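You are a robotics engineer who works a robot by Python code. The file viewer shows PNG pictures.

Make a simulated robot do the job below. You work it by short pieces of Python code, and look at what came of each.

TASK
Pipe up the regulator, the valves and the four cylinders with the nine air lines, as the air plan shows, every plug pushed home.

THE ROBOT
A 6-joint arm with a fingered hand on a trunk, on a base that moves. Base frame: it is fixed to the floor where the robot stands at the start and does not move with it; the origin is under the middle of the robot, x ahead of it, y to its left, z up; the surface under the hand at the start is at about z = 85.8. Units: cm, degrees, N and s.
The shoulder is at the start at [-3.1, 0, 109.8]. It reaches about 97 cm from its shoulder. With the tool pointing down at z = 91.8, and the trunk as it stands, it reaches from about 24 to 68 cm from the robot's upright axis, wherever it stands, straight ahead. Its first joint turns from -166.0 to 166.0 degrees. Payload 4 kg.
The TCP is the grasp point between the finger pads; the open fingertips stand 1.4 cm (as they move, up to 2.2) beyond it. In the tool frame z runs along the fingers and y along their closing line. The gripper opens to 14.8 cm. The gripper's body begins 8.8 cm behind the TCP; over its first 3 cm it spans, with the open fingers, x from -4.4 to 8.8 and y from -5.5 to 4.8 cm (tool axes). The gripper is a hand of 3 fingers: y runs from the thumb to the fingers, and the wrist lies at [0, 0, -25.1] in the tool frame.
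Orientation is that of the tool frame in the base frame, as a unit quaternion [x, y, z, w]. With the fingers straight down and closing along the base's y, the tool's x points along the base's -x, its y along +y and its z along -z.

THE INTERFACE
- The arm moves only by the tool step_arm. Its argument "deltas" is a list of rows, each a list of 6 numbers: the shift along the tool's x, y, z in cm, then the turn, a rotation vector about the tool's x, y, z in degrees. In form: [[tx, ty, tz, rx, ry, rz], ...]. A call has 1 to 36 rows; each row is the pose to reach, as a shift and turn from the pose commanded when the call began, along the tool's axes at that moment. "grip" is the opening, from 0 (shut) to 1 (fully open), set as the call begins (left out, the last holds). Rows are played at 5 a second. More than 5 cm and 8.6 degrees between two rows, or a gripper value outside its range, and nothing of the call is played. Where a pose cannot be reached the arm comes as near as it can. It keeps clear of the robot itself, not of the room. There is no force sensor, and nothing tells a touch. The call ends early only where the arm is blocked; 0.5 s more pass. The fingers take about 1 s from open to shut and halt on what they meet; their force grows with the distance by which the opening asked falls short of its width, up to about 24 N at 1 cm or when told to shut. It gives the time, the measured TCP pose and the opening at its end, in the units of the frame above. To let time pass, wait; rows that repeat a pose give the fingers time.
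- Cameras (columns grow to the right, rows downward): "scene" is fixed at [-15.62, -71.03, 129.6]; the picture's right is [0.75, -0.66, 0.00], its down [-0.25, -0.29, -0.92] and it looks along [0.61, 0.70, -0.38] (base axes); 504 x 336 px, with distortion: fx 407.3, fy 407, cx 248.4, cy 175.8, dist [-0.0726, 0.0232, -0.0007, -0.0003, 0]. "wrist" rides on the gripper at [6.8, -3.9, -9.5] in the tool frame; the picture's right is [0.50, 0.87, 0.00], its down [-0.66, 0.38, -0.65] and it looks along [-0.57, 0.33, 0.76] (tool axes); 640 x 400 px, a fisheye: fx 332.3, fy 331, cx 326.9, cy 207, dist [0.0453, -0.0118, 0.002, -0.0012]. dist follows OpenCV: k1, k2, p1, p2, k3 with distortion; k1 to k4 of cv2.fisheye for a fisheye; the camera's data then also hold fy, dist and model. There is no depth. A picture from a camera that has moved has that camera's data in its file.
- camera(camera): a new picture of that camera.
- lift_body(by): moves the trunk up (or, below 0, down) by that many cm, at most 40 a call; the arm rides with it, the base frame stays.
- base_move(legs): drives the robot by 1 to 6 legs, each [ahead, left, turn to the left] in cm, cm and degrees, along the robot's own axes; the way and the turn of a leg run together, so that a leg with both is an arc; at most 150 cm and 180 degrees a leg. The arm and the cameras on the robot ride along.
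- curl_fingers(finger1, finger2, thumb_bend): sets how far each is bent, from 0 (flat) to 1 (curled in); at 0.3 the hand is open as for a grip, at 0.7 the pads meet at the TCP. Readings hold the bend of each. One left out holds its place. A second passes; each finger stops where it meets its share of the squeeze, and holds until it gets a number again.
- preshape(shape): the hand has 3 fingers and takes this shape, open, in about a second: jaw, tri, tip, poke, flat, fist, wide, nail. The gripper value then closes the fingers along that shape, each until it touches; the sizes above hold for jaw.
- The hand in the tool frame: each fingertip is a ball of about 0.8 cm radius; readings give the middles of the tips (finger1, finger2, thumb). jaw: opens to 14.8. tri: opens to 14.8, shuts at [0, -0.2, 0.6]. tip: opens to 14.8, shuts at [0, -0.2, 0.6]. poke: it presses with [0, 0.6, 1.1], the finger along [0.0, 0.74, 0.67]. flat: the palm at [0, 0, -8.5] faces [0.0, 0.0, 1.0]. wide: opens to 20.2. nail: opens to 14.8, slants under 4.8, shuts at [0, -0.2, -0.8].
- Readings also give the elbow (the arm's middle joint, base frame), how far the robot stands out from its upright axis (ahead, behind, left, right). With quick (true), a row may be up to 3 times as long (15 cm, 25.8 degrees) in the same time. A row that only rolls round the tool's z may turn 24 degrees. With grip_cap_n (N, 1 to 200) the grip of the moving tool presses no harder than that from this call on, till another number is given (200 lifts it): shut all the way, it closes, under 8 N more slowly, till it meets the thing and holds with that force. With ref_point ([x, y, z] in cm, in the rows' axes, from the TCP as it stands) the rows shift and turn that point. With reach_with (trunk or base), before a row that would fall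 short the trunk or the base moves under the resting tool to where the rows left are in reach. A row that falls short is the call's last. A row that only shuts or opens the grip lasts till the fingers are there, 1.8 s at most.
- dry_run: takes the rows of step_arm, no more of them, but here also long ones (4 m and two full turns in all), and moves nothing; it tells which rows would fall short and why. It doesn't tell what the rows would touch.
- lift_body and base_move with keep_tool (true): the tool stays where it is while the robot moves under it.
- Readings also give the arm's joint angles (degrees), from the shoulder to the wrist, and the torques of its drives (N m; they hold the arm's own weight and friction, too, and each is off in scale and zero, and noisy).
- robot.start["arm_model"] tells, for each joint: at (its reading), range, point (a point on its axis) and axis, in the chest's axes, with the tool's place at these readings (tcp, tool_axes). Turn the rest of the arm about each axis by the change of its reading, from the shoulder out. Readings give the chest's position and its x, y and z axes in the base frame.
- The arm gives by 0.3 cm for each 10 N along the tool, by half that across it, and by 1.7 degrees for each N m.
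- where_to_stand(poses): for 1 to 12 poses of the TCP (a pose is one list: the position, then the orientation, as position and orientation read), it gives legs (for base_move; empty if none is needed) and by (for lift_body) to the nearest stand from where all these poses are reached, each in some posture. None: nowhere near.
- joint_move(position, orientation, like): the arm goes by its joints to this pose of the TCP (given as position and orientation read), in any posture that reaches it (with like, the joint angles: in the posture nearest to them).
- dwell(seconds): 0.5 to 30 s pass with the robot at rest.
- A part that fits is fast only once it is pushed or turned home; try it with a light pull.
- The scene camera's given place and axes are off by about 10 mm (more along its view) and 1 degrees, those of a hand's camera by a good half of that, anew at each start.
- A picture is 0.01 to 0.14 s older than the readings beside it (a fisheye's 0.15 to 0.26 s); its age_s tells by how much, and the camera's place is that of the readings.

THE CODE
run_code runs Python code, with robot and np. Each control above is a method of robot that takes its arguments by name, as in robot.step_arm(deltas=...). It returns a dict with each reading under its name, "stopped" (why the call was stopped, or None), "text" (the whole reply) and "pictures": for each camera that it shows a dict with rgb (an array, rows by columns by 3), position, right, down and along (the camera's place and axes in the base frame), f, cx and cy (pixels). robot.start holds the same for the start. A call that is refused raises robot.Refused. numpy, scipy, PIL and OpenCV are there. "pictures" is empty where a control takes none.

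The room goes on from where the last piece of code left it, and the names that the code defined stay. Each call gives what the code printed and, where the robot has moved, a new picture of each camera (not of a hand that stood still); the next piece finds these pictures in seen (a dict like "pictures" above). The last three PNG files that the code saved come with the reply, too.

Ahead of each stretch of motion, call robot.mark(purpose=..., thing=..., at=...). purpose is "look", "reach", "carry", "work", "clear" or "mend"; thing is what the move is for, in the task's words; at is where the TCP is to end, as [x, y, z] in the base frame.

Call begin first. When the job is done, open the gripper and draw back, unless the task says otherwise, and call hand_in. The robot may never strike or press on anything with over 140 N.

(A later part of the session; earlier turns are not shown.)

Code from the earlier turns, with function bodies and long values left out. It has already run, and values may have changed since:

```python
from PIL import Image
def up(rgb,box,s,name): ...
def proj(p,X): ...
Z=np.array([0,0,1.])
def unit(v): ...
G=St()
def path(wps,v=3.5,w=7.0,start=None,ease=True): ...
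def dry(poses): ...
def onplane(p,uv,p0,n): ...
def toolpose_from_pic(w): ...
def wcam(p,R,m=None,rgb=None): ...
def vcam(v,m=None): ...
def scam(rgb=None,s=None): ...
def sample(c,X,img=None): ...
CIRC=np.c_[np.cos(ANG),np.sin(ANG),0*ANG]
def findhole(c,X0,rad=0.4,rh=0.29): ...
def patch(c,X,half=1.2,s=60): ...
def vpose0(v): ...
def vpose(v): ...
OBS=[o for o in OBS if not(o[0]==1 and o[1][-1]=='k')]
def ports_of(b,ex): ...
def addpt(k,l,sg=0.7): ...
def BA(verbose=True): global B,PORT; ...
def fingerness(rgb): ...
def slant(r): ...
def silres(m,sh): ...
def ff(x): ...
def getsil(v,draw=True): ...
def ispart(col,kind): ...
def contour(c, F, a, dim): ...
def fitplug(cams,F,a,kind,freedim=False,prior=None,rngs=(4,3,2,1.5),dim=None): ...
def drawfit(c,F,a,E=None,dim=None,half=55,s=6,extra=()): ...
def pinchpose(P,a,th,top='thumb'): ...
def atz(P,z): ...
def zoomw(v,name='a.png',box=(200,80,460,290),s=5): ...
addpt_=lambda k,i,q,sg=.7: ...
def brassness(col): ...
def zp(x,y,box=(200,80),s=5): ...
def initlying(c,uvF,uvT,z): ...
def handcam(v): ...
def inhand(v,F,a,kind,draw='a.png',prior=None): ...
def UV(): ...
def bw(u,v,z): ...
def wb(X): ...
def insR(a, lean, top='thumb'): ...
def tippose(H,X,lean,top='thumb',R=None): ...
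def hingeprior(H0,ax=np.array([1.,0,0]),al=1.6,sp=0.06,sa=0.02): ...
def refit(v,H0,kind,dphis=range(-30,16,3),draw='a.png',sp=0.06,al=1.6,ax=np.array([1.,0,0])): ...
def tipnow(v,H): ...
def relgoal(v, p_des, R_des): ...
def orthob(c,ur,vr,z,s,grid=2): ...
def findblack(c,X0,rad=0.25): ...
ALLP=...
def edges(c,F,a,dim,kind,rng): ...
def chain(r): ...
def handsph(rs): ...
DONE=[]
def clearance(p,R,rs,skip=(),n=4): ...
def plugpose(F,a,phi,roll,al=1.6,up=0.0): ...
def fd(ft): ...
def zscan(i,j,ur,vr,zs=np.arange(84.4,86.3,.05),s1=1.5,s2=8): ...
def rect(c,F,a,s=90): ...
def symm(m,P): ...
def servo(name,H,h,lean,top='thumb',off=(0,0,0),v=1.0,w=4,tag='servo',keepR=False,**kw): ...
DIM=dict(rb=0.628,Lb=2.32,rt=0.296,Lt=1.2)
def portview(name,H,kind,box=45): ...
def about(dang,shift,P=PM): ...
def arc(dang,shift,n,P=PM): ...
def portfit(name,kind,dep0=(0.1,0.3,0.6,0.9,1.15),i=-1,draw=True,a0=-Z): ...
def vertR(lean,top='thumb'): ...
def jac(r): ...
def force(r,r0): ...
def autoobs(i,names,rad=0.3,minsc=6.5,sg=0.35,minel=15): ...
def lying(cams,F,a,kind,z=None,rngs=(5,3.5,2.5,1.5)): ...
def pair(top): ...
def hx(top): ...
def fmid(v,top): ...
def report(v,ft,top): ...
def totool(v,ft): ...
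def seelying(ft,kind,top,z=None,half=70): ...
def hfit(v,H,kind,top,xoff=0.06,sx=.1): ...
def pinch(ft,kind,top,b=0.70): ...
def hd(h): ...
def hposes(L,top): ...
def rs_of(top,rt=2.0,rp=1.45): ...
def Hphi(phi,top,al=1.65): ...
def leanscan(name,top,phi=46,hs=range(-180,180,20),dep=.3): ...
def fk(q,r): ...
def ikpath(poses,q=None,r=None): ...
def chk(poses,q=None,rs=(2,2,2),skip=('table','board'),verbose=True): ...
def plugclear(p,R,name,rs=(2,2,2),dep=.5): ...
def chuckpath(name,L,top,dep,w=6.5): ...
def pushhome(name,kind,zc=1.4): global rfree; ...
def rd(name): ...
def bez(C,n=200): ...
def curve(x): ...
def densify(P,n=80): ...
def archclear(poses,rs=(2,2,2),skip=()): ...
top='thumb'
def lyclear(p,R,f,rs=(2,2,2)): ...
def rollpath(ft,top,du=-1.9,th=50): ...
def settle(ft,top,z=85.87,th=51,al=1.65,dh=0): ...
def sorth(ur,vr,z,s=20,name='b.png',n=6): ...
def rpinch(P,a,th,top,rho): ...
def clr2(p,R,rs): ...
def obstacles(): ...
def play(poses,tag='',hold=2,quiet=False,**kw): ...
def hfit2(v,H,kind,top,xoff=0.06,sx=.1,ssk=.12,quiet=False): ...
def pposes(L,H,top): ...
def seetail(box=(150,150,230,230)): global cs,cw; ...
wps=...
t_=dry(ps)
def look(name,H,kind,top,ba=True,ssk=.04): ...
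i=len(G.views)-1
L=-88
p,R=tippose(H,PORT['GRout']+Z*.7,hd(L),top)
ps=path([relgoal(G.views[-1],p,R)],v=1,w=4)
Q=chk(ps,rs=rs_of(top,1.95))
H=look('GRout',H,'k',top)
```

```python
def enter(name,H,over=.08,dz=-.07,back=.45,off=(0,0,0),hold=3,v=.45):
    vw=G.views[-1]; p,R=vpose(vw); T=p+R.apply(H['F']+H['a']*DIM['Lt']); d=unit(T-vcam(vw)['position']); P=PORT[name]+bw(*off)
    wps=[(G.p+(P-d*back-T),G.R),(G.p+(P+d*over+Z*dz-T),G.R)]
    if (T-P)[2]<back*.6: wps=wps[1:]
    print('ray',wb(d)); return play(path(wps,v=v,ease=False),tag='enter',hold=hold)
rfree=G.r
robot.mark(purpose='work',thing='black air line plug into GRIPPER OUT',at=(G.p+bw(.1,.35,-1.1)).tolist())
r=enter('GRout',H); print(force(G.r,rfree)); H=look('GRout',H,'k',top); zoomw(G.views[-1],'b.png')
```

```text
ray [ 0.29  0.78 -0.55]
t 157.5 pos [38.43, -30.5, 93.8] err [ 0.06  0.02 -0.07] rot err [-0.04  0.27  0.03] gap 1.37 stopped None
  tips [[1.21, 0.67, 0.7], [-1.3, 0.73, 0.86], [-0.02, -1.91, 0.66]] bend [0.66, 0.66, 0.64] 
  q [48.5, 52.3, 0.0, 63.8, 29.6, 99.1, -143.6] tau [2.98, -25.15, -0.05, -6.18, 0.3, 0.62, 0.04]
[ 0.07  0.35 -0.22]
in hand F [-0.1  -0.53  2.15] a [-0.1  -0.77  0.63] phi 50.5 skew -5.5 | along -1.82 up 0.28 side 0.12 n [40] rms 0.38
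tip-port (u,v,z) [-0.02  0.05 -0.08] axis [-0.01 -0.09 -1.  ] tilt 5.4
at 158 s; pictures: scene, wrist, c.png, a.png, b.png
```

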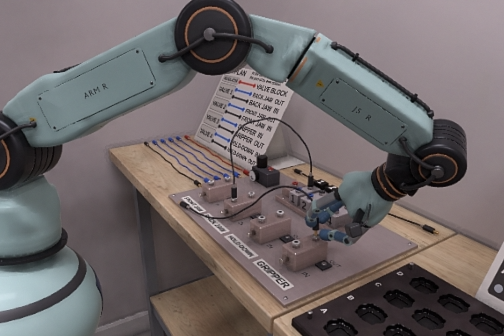

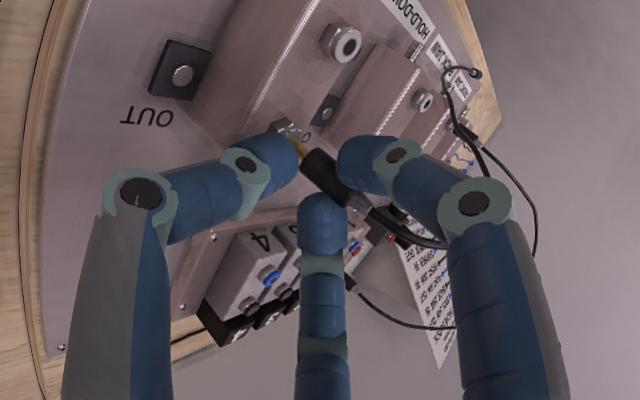

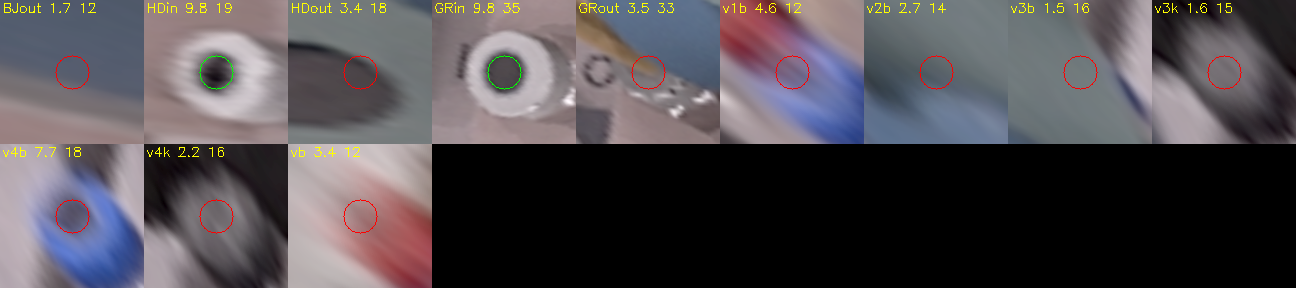

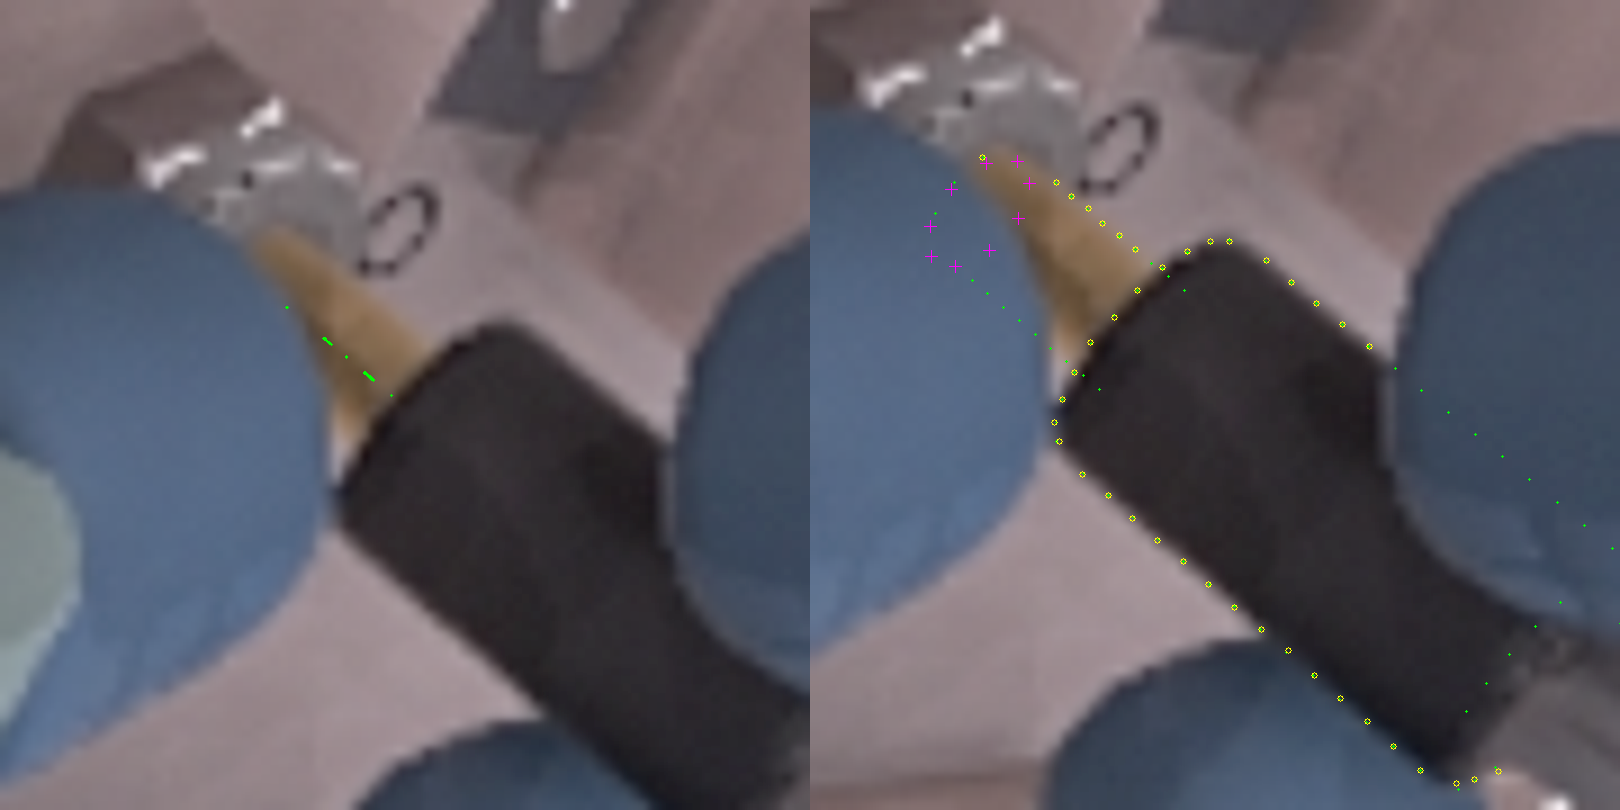

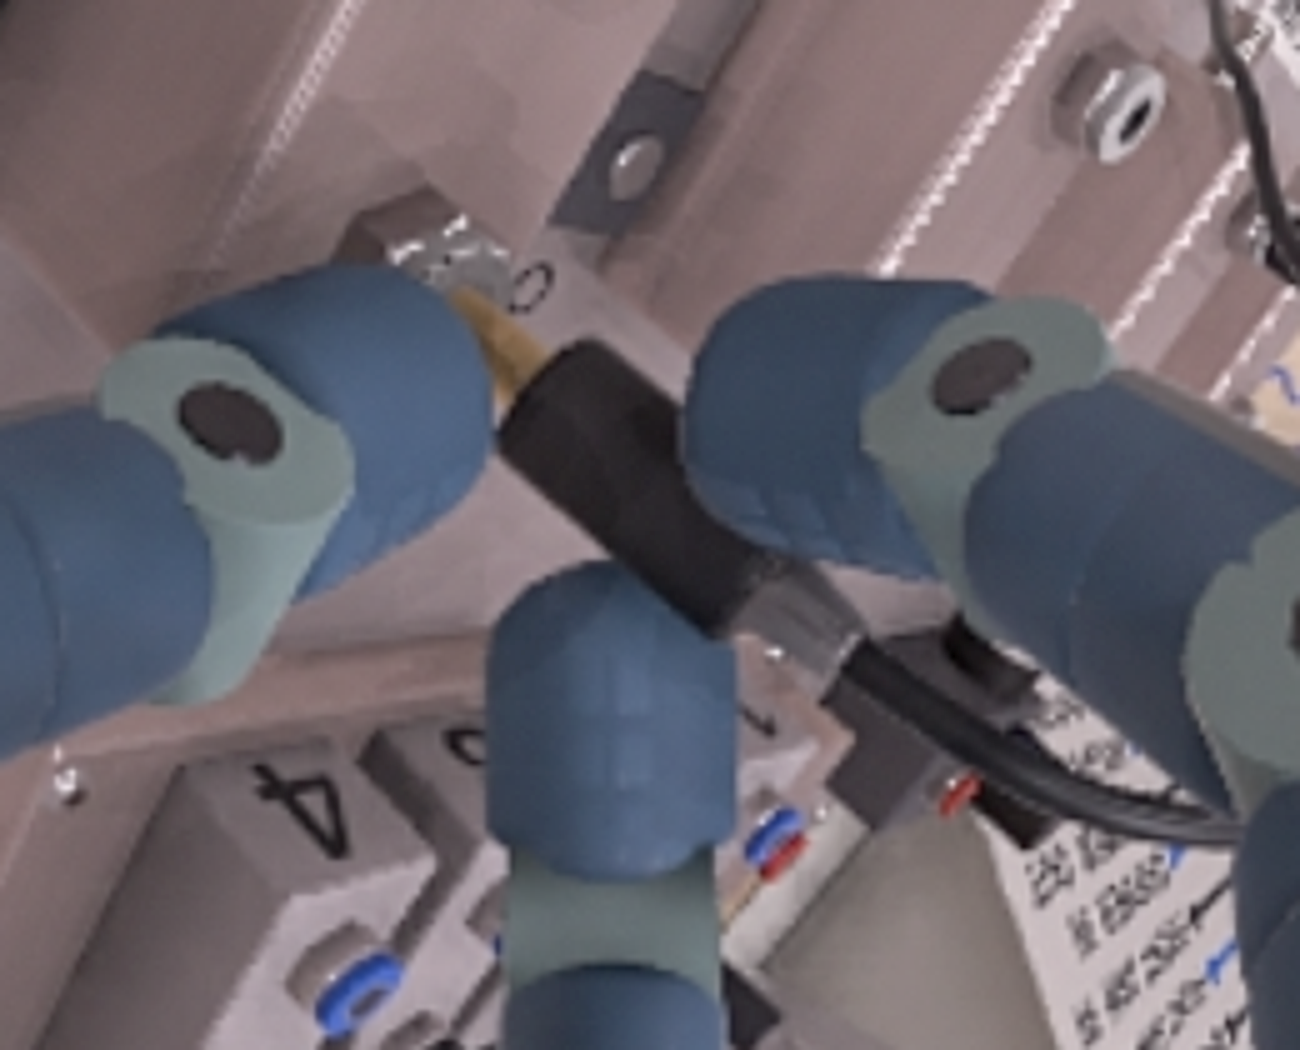

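```python
def sceneport(name,H,half=14,s=30):
    c=scam(np.mean([robot.camera(camera='scene')['pictures']['scene']['rgb'] for _ in range(6)],0).astype(np.uint8))
    p,R=vpose(G.views[-1]); im=drawfit(c,p+R.apply(H['F']),R.apply(H['a']),None,None,half,s,extra=[PORT[name]+CIRC[j]*.6 for j in range(0,36,4)])
    uv0=np.round(proj(c,p+R.apply(H['F']-H['a']*.4))).astype(int); x0,y0=uv0-half
    im0=np.array(Image.fromarray(c['rgb']).crop((x0,y0,x0+2*half,y0+2*half)).resize((2*half*s,2*half*s),Image.BICUBIC))
    Image.fromarray(np.hstack([im0,im])).save('a.png')
sceneport('GRout',H)
```

```text
at 158 s; pictures: a.png
```

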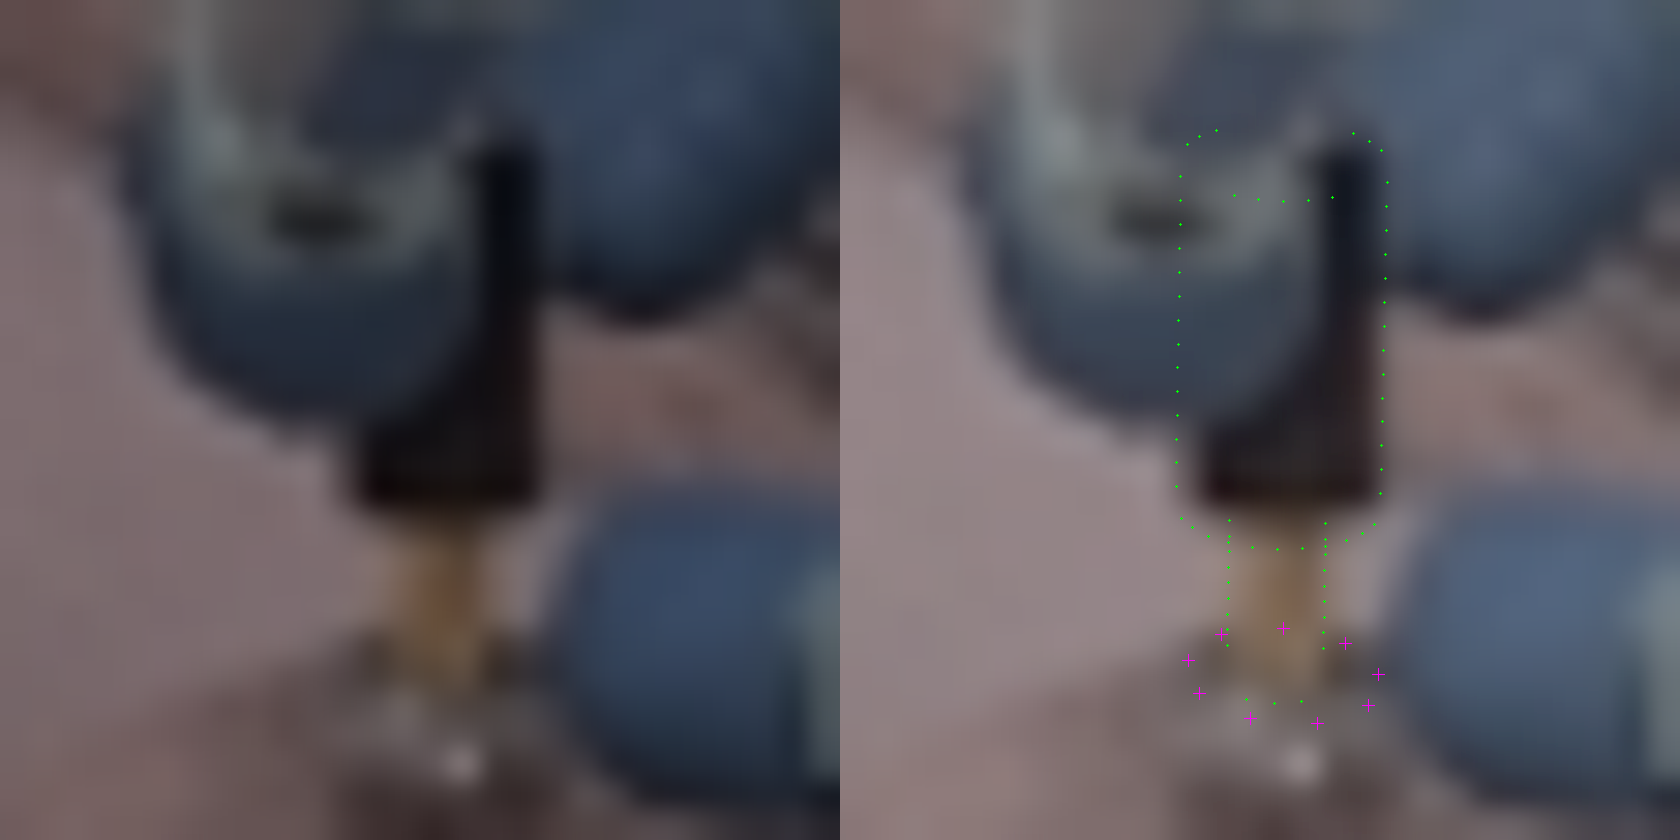

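```python
r=play([(G.p+bw(.04,.05,-.12),G.R),(G.p+bw(.04,.02,-.28),G.R)],tag='in',hold=2); print(force(G.r,rfree)); H2=look('GRout',H,'k',top,ba=False); zoomw(G.views[-1],'b.png')
```

```text
t 158.4 pos [38.45, -30.46, 93.55] err [ 0.04  0.04 -0.04] rot err [-0.04  0.27  0.03] gap 1.45 stopped None
  tips [[1.17, 0.81, 0.87], [-1.2, 0.68, 0.75], [-0.02, -1.91, 0.66]] bend [0.66, 0.66, 0.64] 
  q [48.4, 52.6, 0.0, 63.5, 29.6, 99.1, -143.7] tau [3.04, -24.17, 0.08, -5.68, 0.08, 0.34, 0.09]
[0.41 0.37 1.79]
in hand F [-0.06 -0.44  2.12] a [-0.08 -0.79  0.61] phi 52.1 skew -4.6 | along -1.74 up 0.30 side 0.09 n [42] rms 0.46
tip-port (u,v,z) [-0.    0.11 -0.21] axis [-0.03 -0.12 -0.99] tilt 7.3
at 158 s; pictures: scene, wrist, a.png, b.png
```

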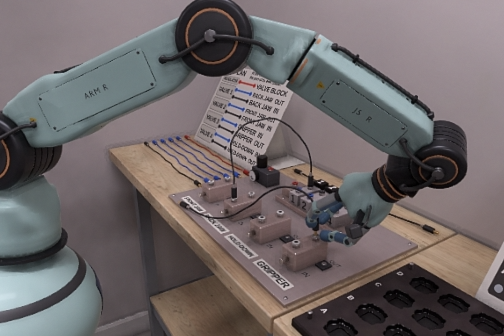

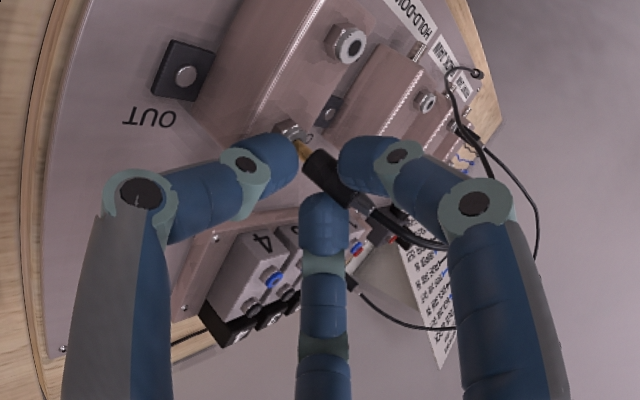

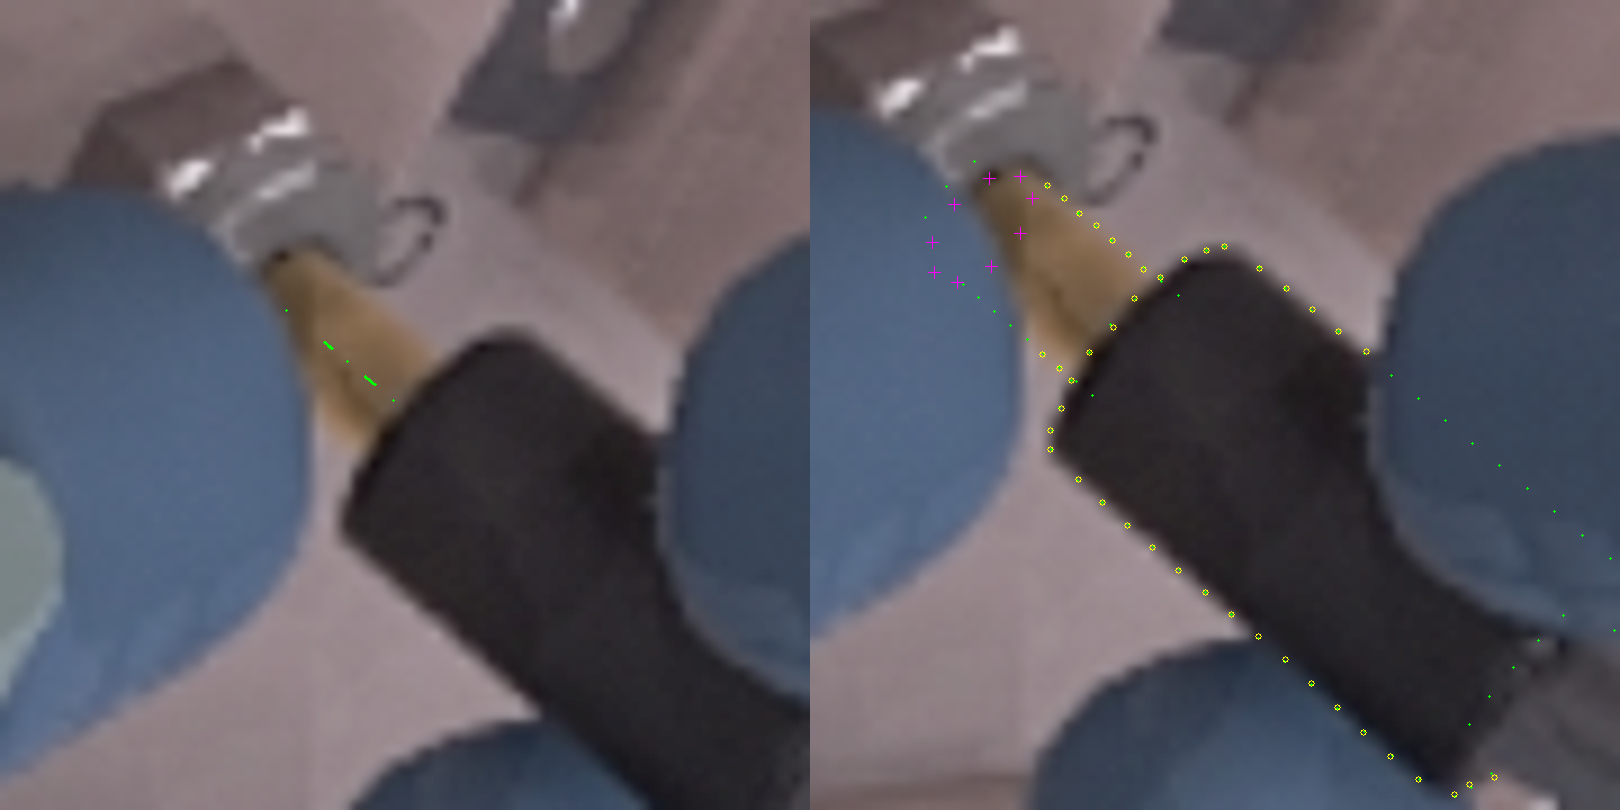

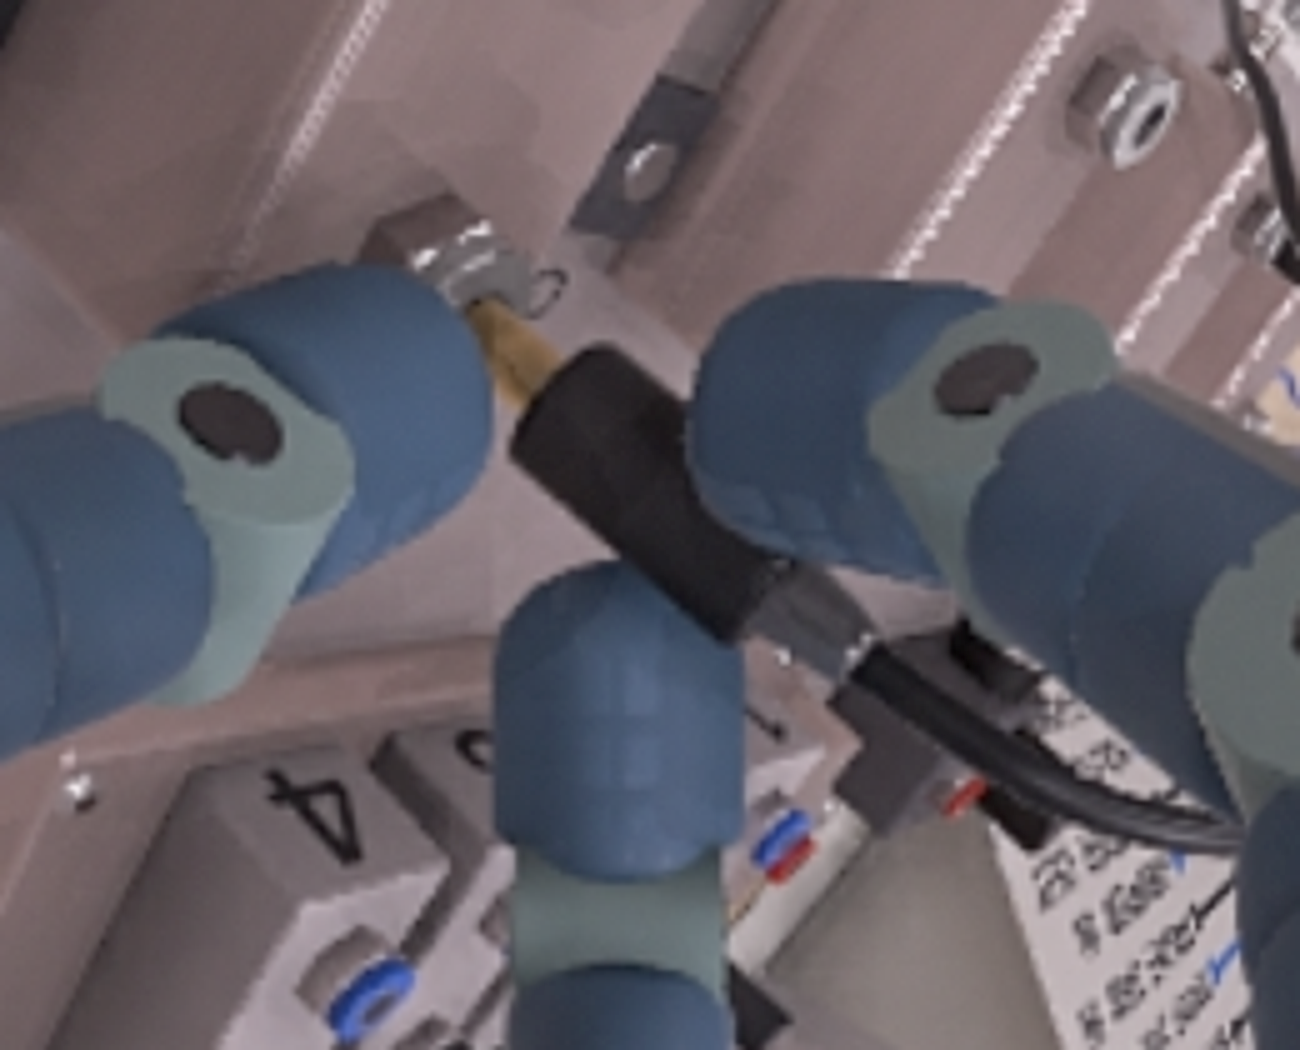

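```python
H=H2
r=play([(G.p+bw(-.02,-.13,-.08),G.R),(G.p+bw(-.04,-.27,-.2),G.R),(G.p+bw(-.05,-.33,-.36),G.R)],tag='in',hold=2); print(force(G.r,rfree)); H2=look('GRout',H,'k',top,ba=False); zoomw(G.views[-1],'b.png')
```

```text
t 159.9 pos [38.19, -30.91, 93.27] err [-0.11 -0.09  0.04] rot err [0.12 0.23 0.13] gap 1.32 stopped None
  tips [[0.99, 0.68, 0.88], [-0.84, 0.74, 0.95], [-0.02, -1.91, 0.66]] bend [0.66, 0.66, 0.64] 
  q [48.7, 53.2, 0.0, 62.9, 29.5, 99.2, -143.9] tau [2.43, -22.81, -0.16, -5.56, 0.08, 0.31, 0.08]
[ 0.64 -0.75  3.17]
in hand F [-0.04  0.01  2.14] a [-0.12 -0.84  0.53] phi 57.5 skew -7.1 | along -1.25 up 0.65 side 0.04 n [38] rms 0.48
tip-port (u,v,z) [-0.08 -0.06 -0.19] axis [ 0.03 -0.2  -0.98] tilt 12.0
at 160 s; pictures: scene, wrist, a.png, b.png
```

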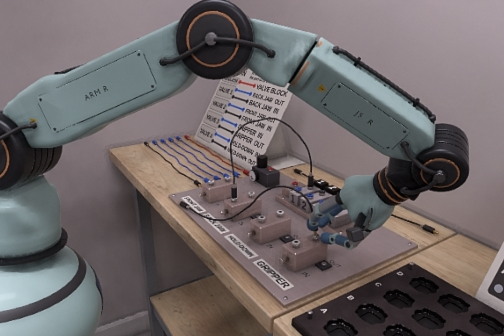

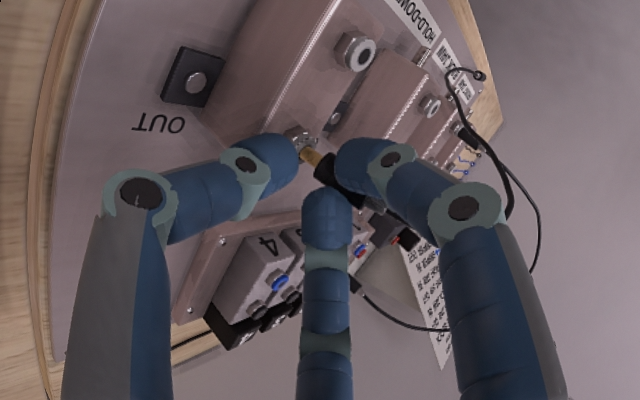

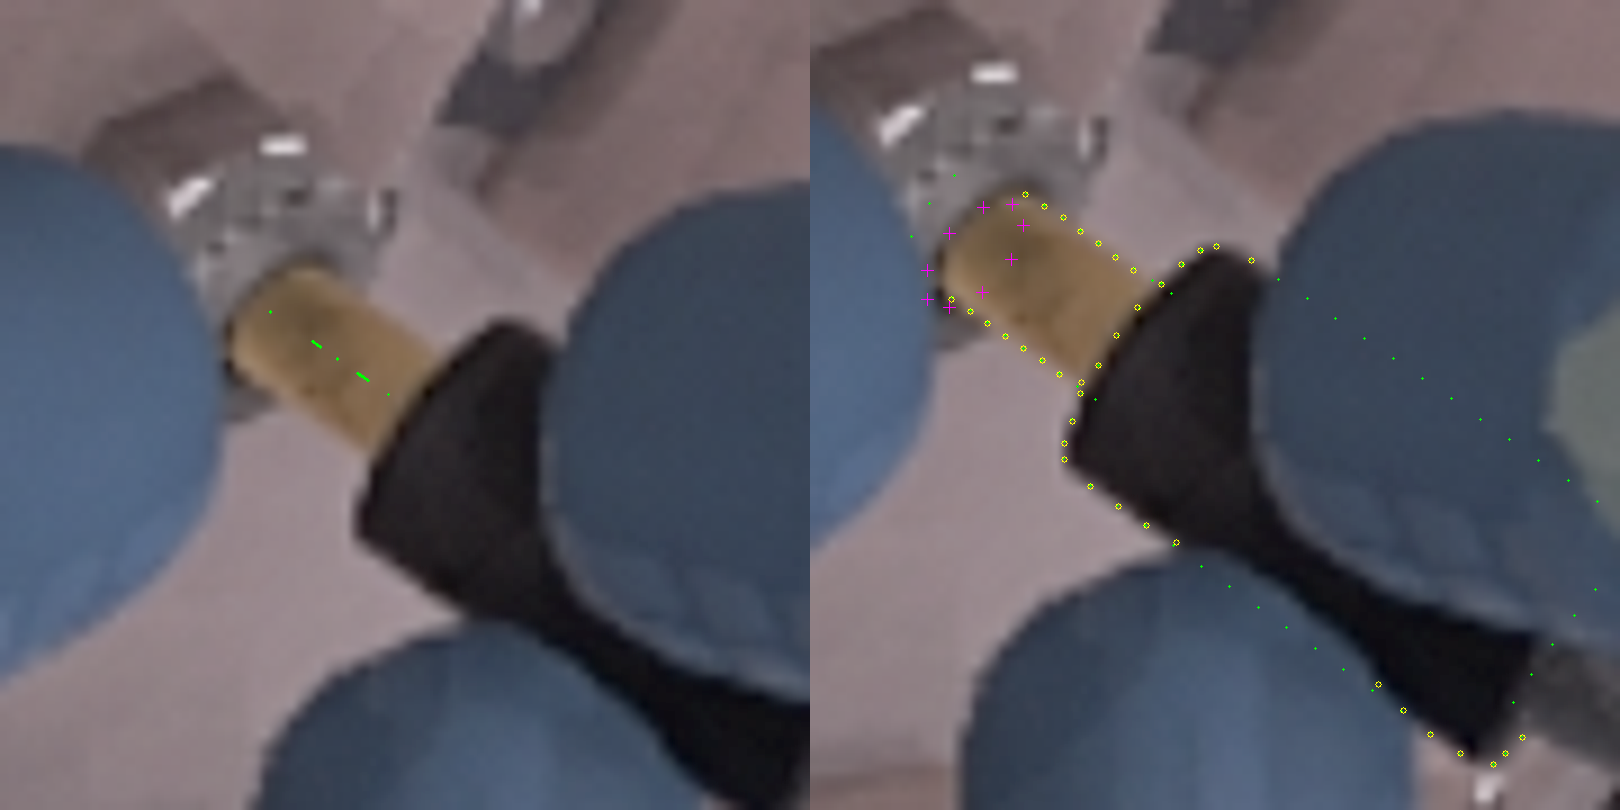

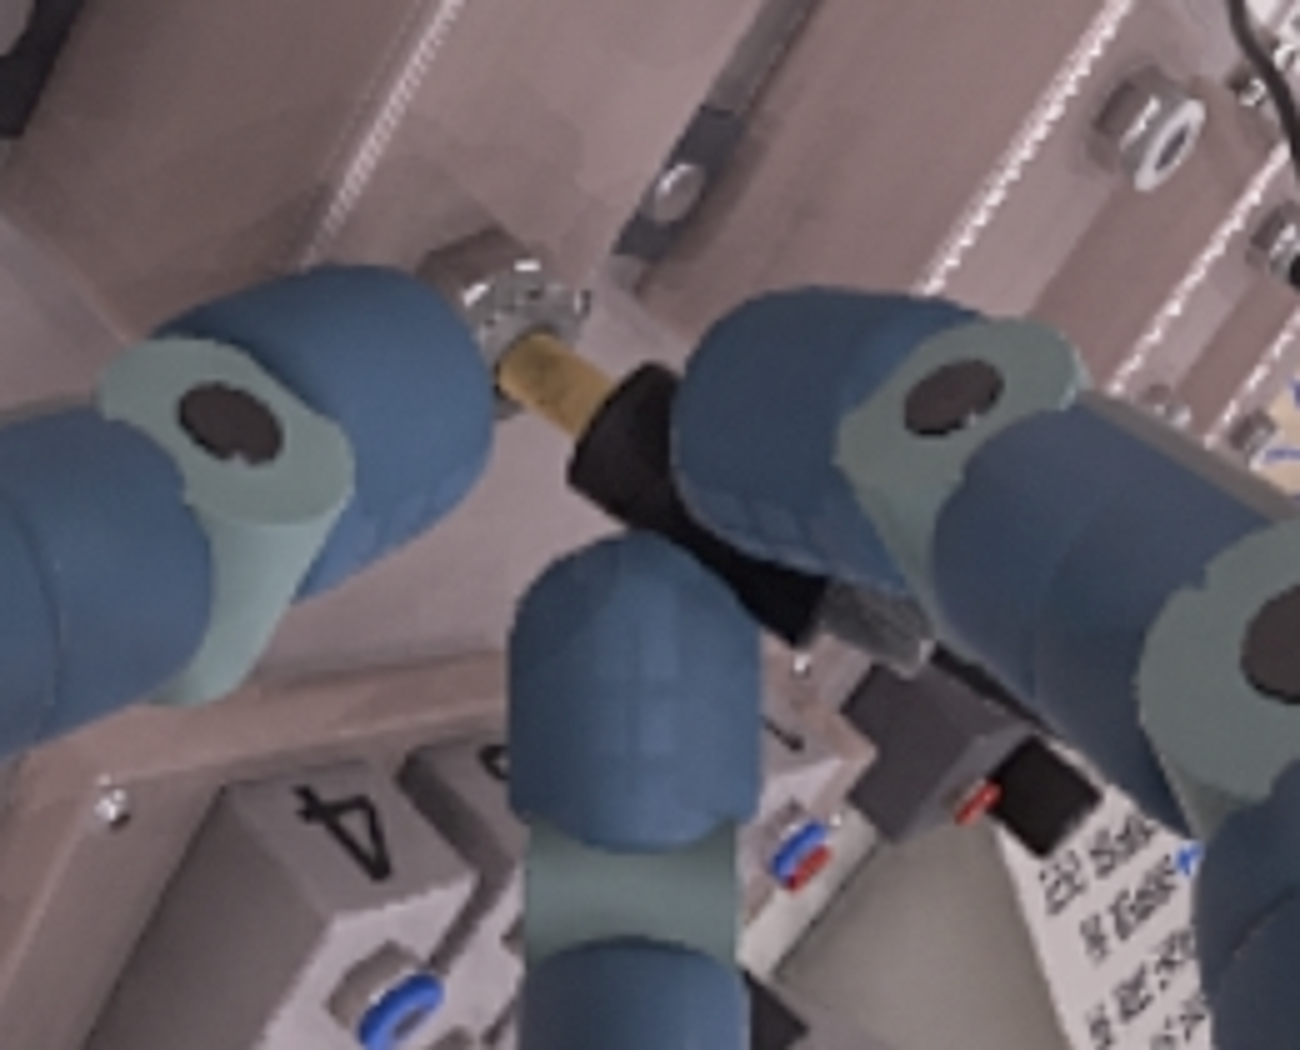

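```python
i=len(G.views)-1; t=autoobs(i,[k for k in ALLP if k not in DONE and k!='GRout'],.3,minel=15); print([o[1] for o in OBS if o[0]==i]); BA(False); U,V=UV()
ft=portfit('GRout','k',dep0=(.1,.2,.35),a0=unit(bw(.03,-.2,-.98)))
im1=np.array(Image.open('a.png')); Image.fromarray(im1).save('b.png')
v=G.views[-1]; Ht=totool(v,ft); print(report(v,Ht,top)); sceneport('GRout',Ht,half=16,s=26)
```

```text
['HDin', 'GRin']
gap 0.98 axis [ 0.05 -0.17 -0.98] tilt 10.3 at port [-0.03  0.02] [40] rms 0.44 sd [0.01 0.02 0.01 0.01 0.01] | tool F [-0.06  0.03  2.16] [-0.14 -0.82  0.56]
phi 55.8 skew -8.1 | along -1.27 up 0.65 side 0.04 n [40] rms 0.44
at 160 s; pictures: b.png, a.png
```

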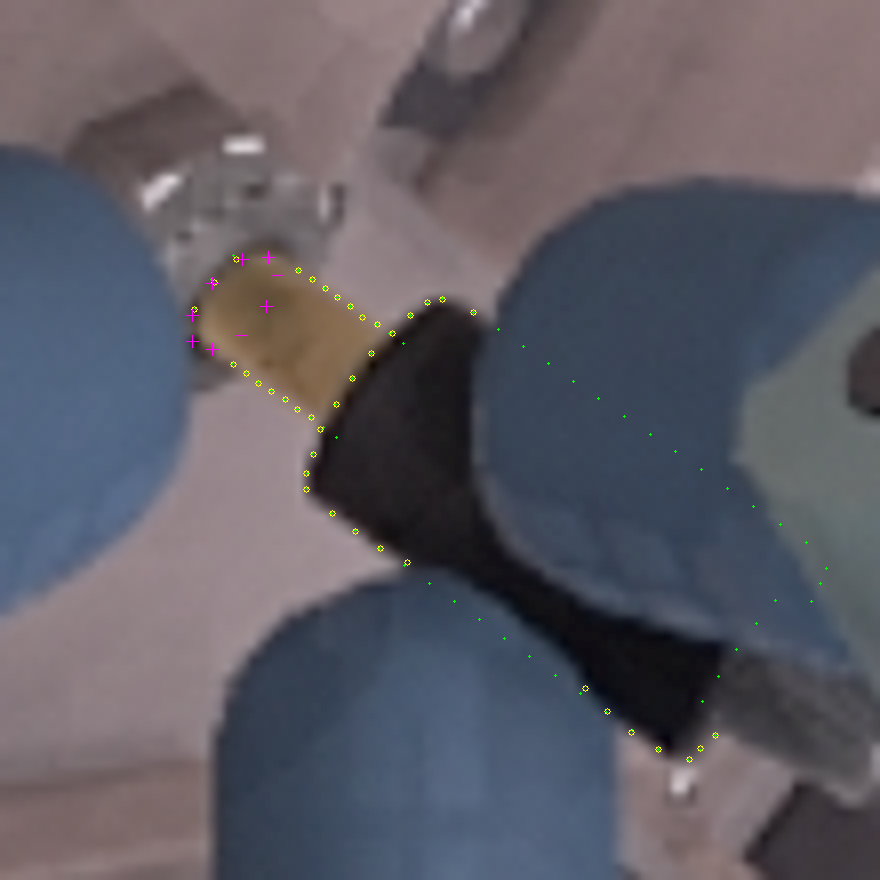

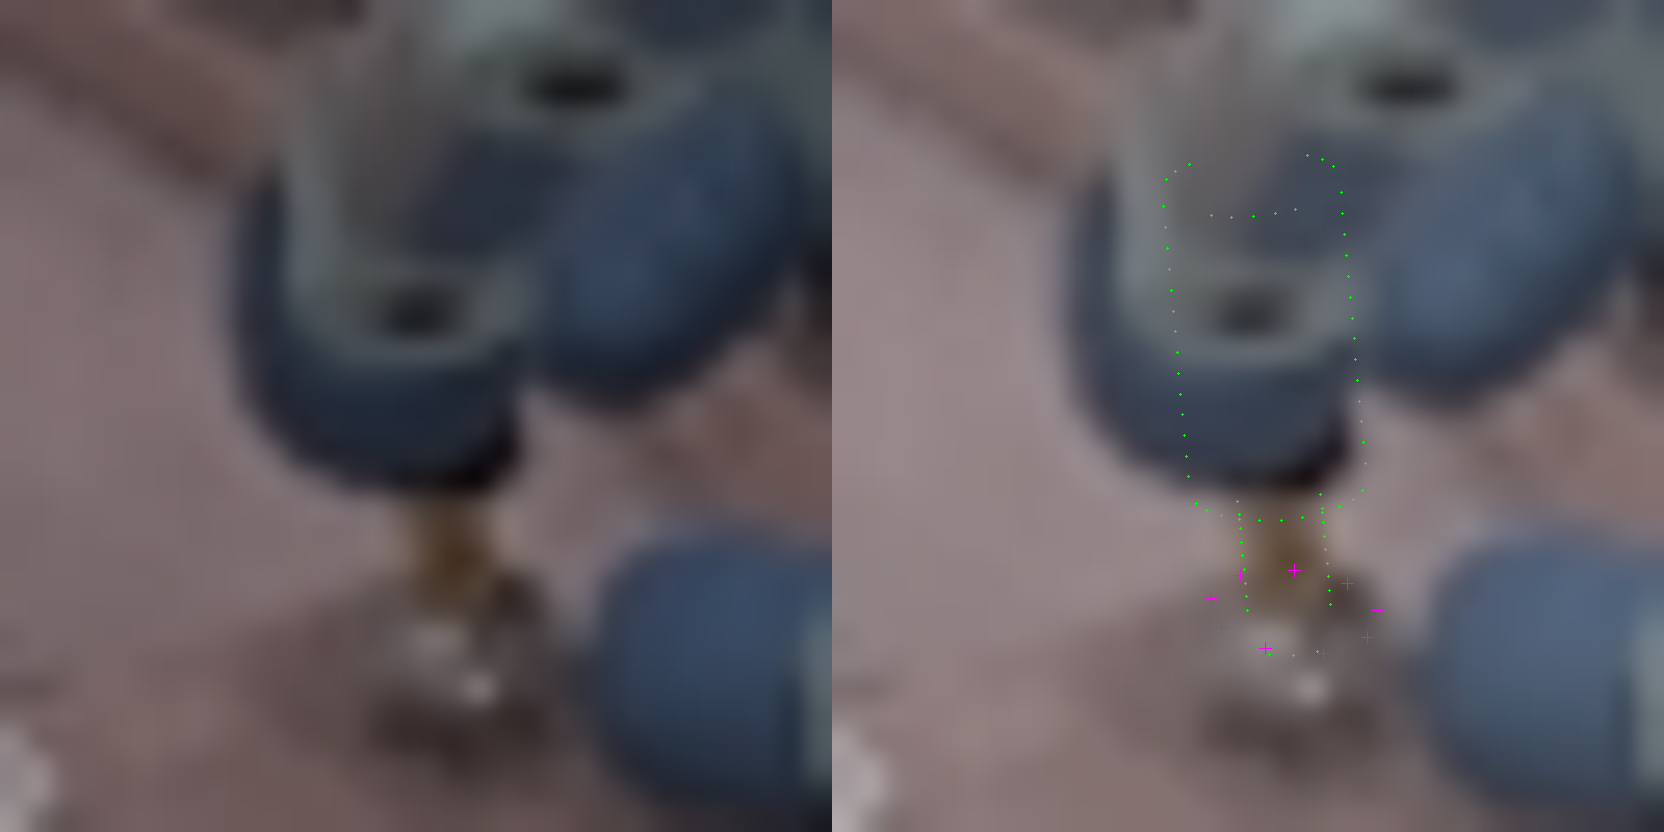

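```python
def ftclear(p,R,ft,rs=(2,2,2)): return lyclear(p,R,ft,rs)
name='GRout'; Lc=-80
C=ft['F']-ft['a']*1.6; off=C-PORT[name]; off[2]=0
pe=PORT[name]+off*.7+Z*3.2; Re=vertR(hd(Lc),top)
p0=(G.p+bw(0,.3,.15),G.R)
ps=[(G.p,G.R),p0]+path([(pe,Re)],v=2,w=6.5,start=p0)
print([ftclear(p,R,ft,(2.1,2.1,2.1)) for p,R in ps]); Q=chk(ps,skip=('table','board','c_GRout'))
robot.mark(purpose='reach',thing='black plug standing in GRIPPER OUT',at=pe.tolist())
r=play(ps,tag='upright',grip=0.185,hold=2)
ft=portfit(name,'k',dep0=(.15,.3),a0=ft['a']); zoomw(G.views[-1],'b.png')
```

```text
[(0.27, 'f1.2'), (0.14, 'f1.2'), (0.13, 'f1.2'), (0.14, 'f1.2'), (0.18, 'f1.2'), (0.23, 'f1.2'), (0.29, 'f1.2'), (0.36, 'f1.2'), (0.43, 'f1.2'), (-0.64, 'body'), (-1.24, 'body')]
rows 11 end q [  36.   24.    0.  102.    7.   47. -131.] min margin [115.  65.  99.  45. 134.  16.  27.] min q6 47 max step 6 err 0.00 clear ((0.87, 'th.2', 'GR'), 0)
t 163.2 pos [38.25, -29.22, 93.88] err [ 0.07 -0.04 -0.1 ] rot err [ 0.12 -0.11 -0.1 ] gap 2.75 stopped None
  tips [[1.89, 1.13, 0.59], [-1.92, 1.07, 0.56], [-0.04, -2.16, 0.59]] bend [0.62, 0.62, 0.62] 
  q [36.7, 24.3, 0.0, 101.4, 7.4, 47.5, -131.8] tau [1.62, -18.07, -0.09, -6.41, -0.01, 0.04, 0.03]
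gap 0.94 axis [ 0.04 -0.23 -0.97] tilt 13.5 at port [-0.02  0.04] [47] rms 0.78 sd [0.02 0.01 0.04 0.01 0.01] | tool F [ 0.05 -0.05  2.22] [ 0.   -0.24  0.97]
at 163 s; pictures: scene, wrist, a.png, b.png
```

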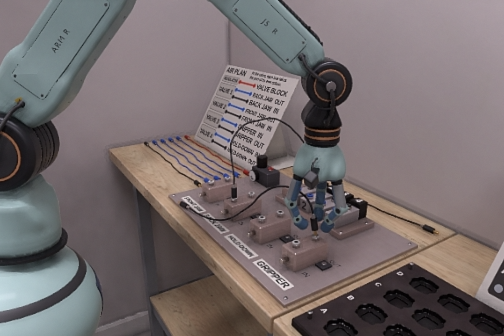

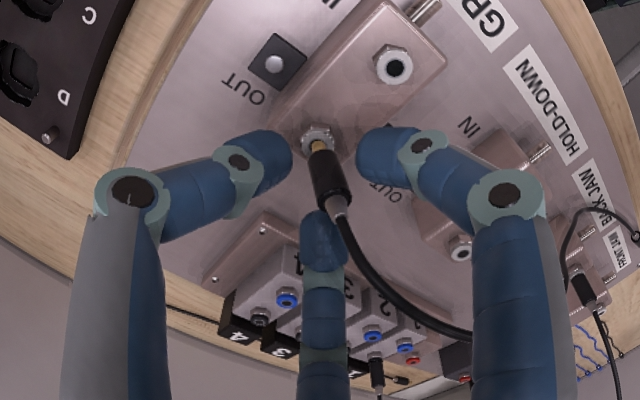

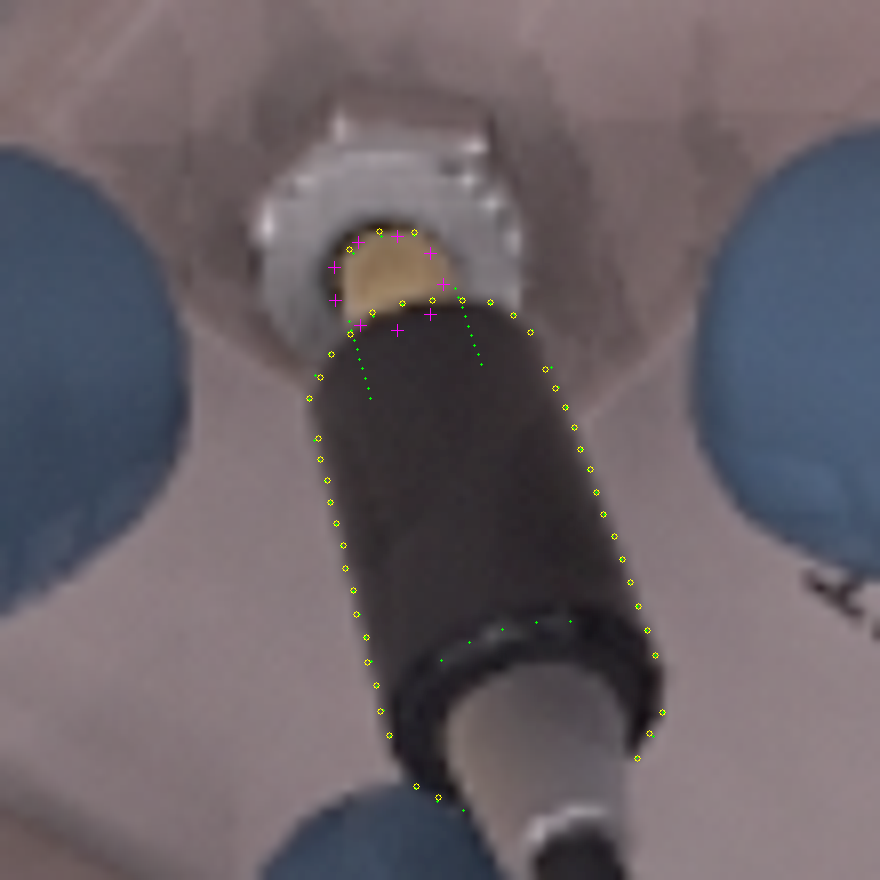

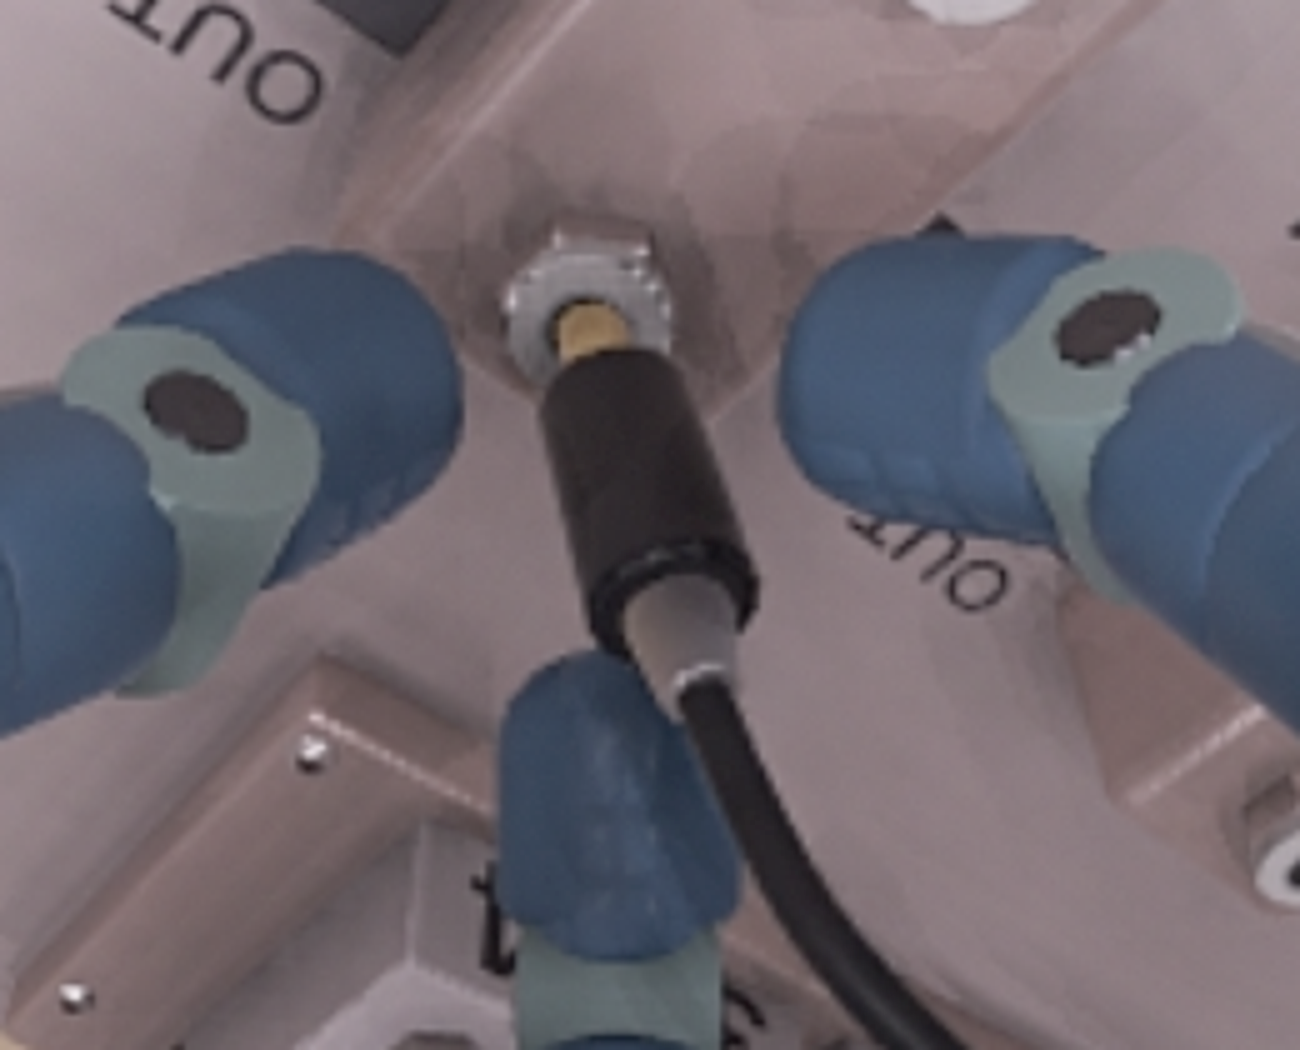

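```python
def pushhome(name,kind,zc=1.15):
    global rfree
    rfree=G.r; p,R=vpose(G.views[-1]); d=PORT[name]-p; d[2]=0
    pa=G.p+d-Z*.1; pz=atz(pa,PORT[name][2]+zc)
    robot.mark(purpose='work',thing='push the plug home in '+name,at=pz.tolist())
    pre=[(G.p+(pa-G.p)*k/2,G.R) for k in (1,2)] if np.linalg.norm(d)>.15 else []
    r=play([(G.p,G.R)]*3+pre+path([(pz,G.R)],v=.35,ease=False,start=(pa,G.R)),tag='push',grip=0,hold=2)
    rd(name)
def pulltest(name,zc=2.5):
    robot.mark(purpose='work',thing='light pull on the plug in '+name,at=atz(G.p,PORT[name][2]+zc).tolist())
    v0=G.views[-1]; r=play(path([(atz(G.p,PORT[name][2]+zc),G.R)],v=.5,ease=False),tag='pull',hold=2,quiet=True); rd(name)
    Image.fromarray(np.hstack([zoomw(v0,None,(260,110,390,250),6),zoomw(G.views[-1],None,(260,110,390,250),6)])).save('b.png')
pushhome(name,'k'); ft=portfit(name,'k',dep0=(1.15,.9)); zoomw(G.views[-1],'b.png')
```

```text
t 167.0 pos [38.09, -29.62, 92.78] err [-0.06 -0.12  0.85] rot err [ 0.34 -0.23  0.01] gap 0.9 stopped None
  tips [[1.02, 0.44, 0.51], [-1.17, 0.53, 0.54], [0.04, -0.92, 0.43]] bend [0.69, 0.68, 0.68] 
  q [37.0, 25.8, 0.0, 101.4, 7.9, 46.0, -132.5] tau [1.09, -9.53, -0.11, -1.05, -0.16, -0.47, 0.07]
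  cmd 1.15 TCP over port 2.00 force [-1.05  1.49 19.38]
gap -0.23 axis [-0.07 -0.16 -0.98] tilt 10.1 at port [ 0.02 -0.01] [16] rms 1.00 sd [0.02 0.02 0.04 0.02 0.02] | tool F [ 0.01 -0.01  2.15] [ 0.1  -0.15  0.98]
at 167 s; pictures: scene, wrist, a.png, b.png
```

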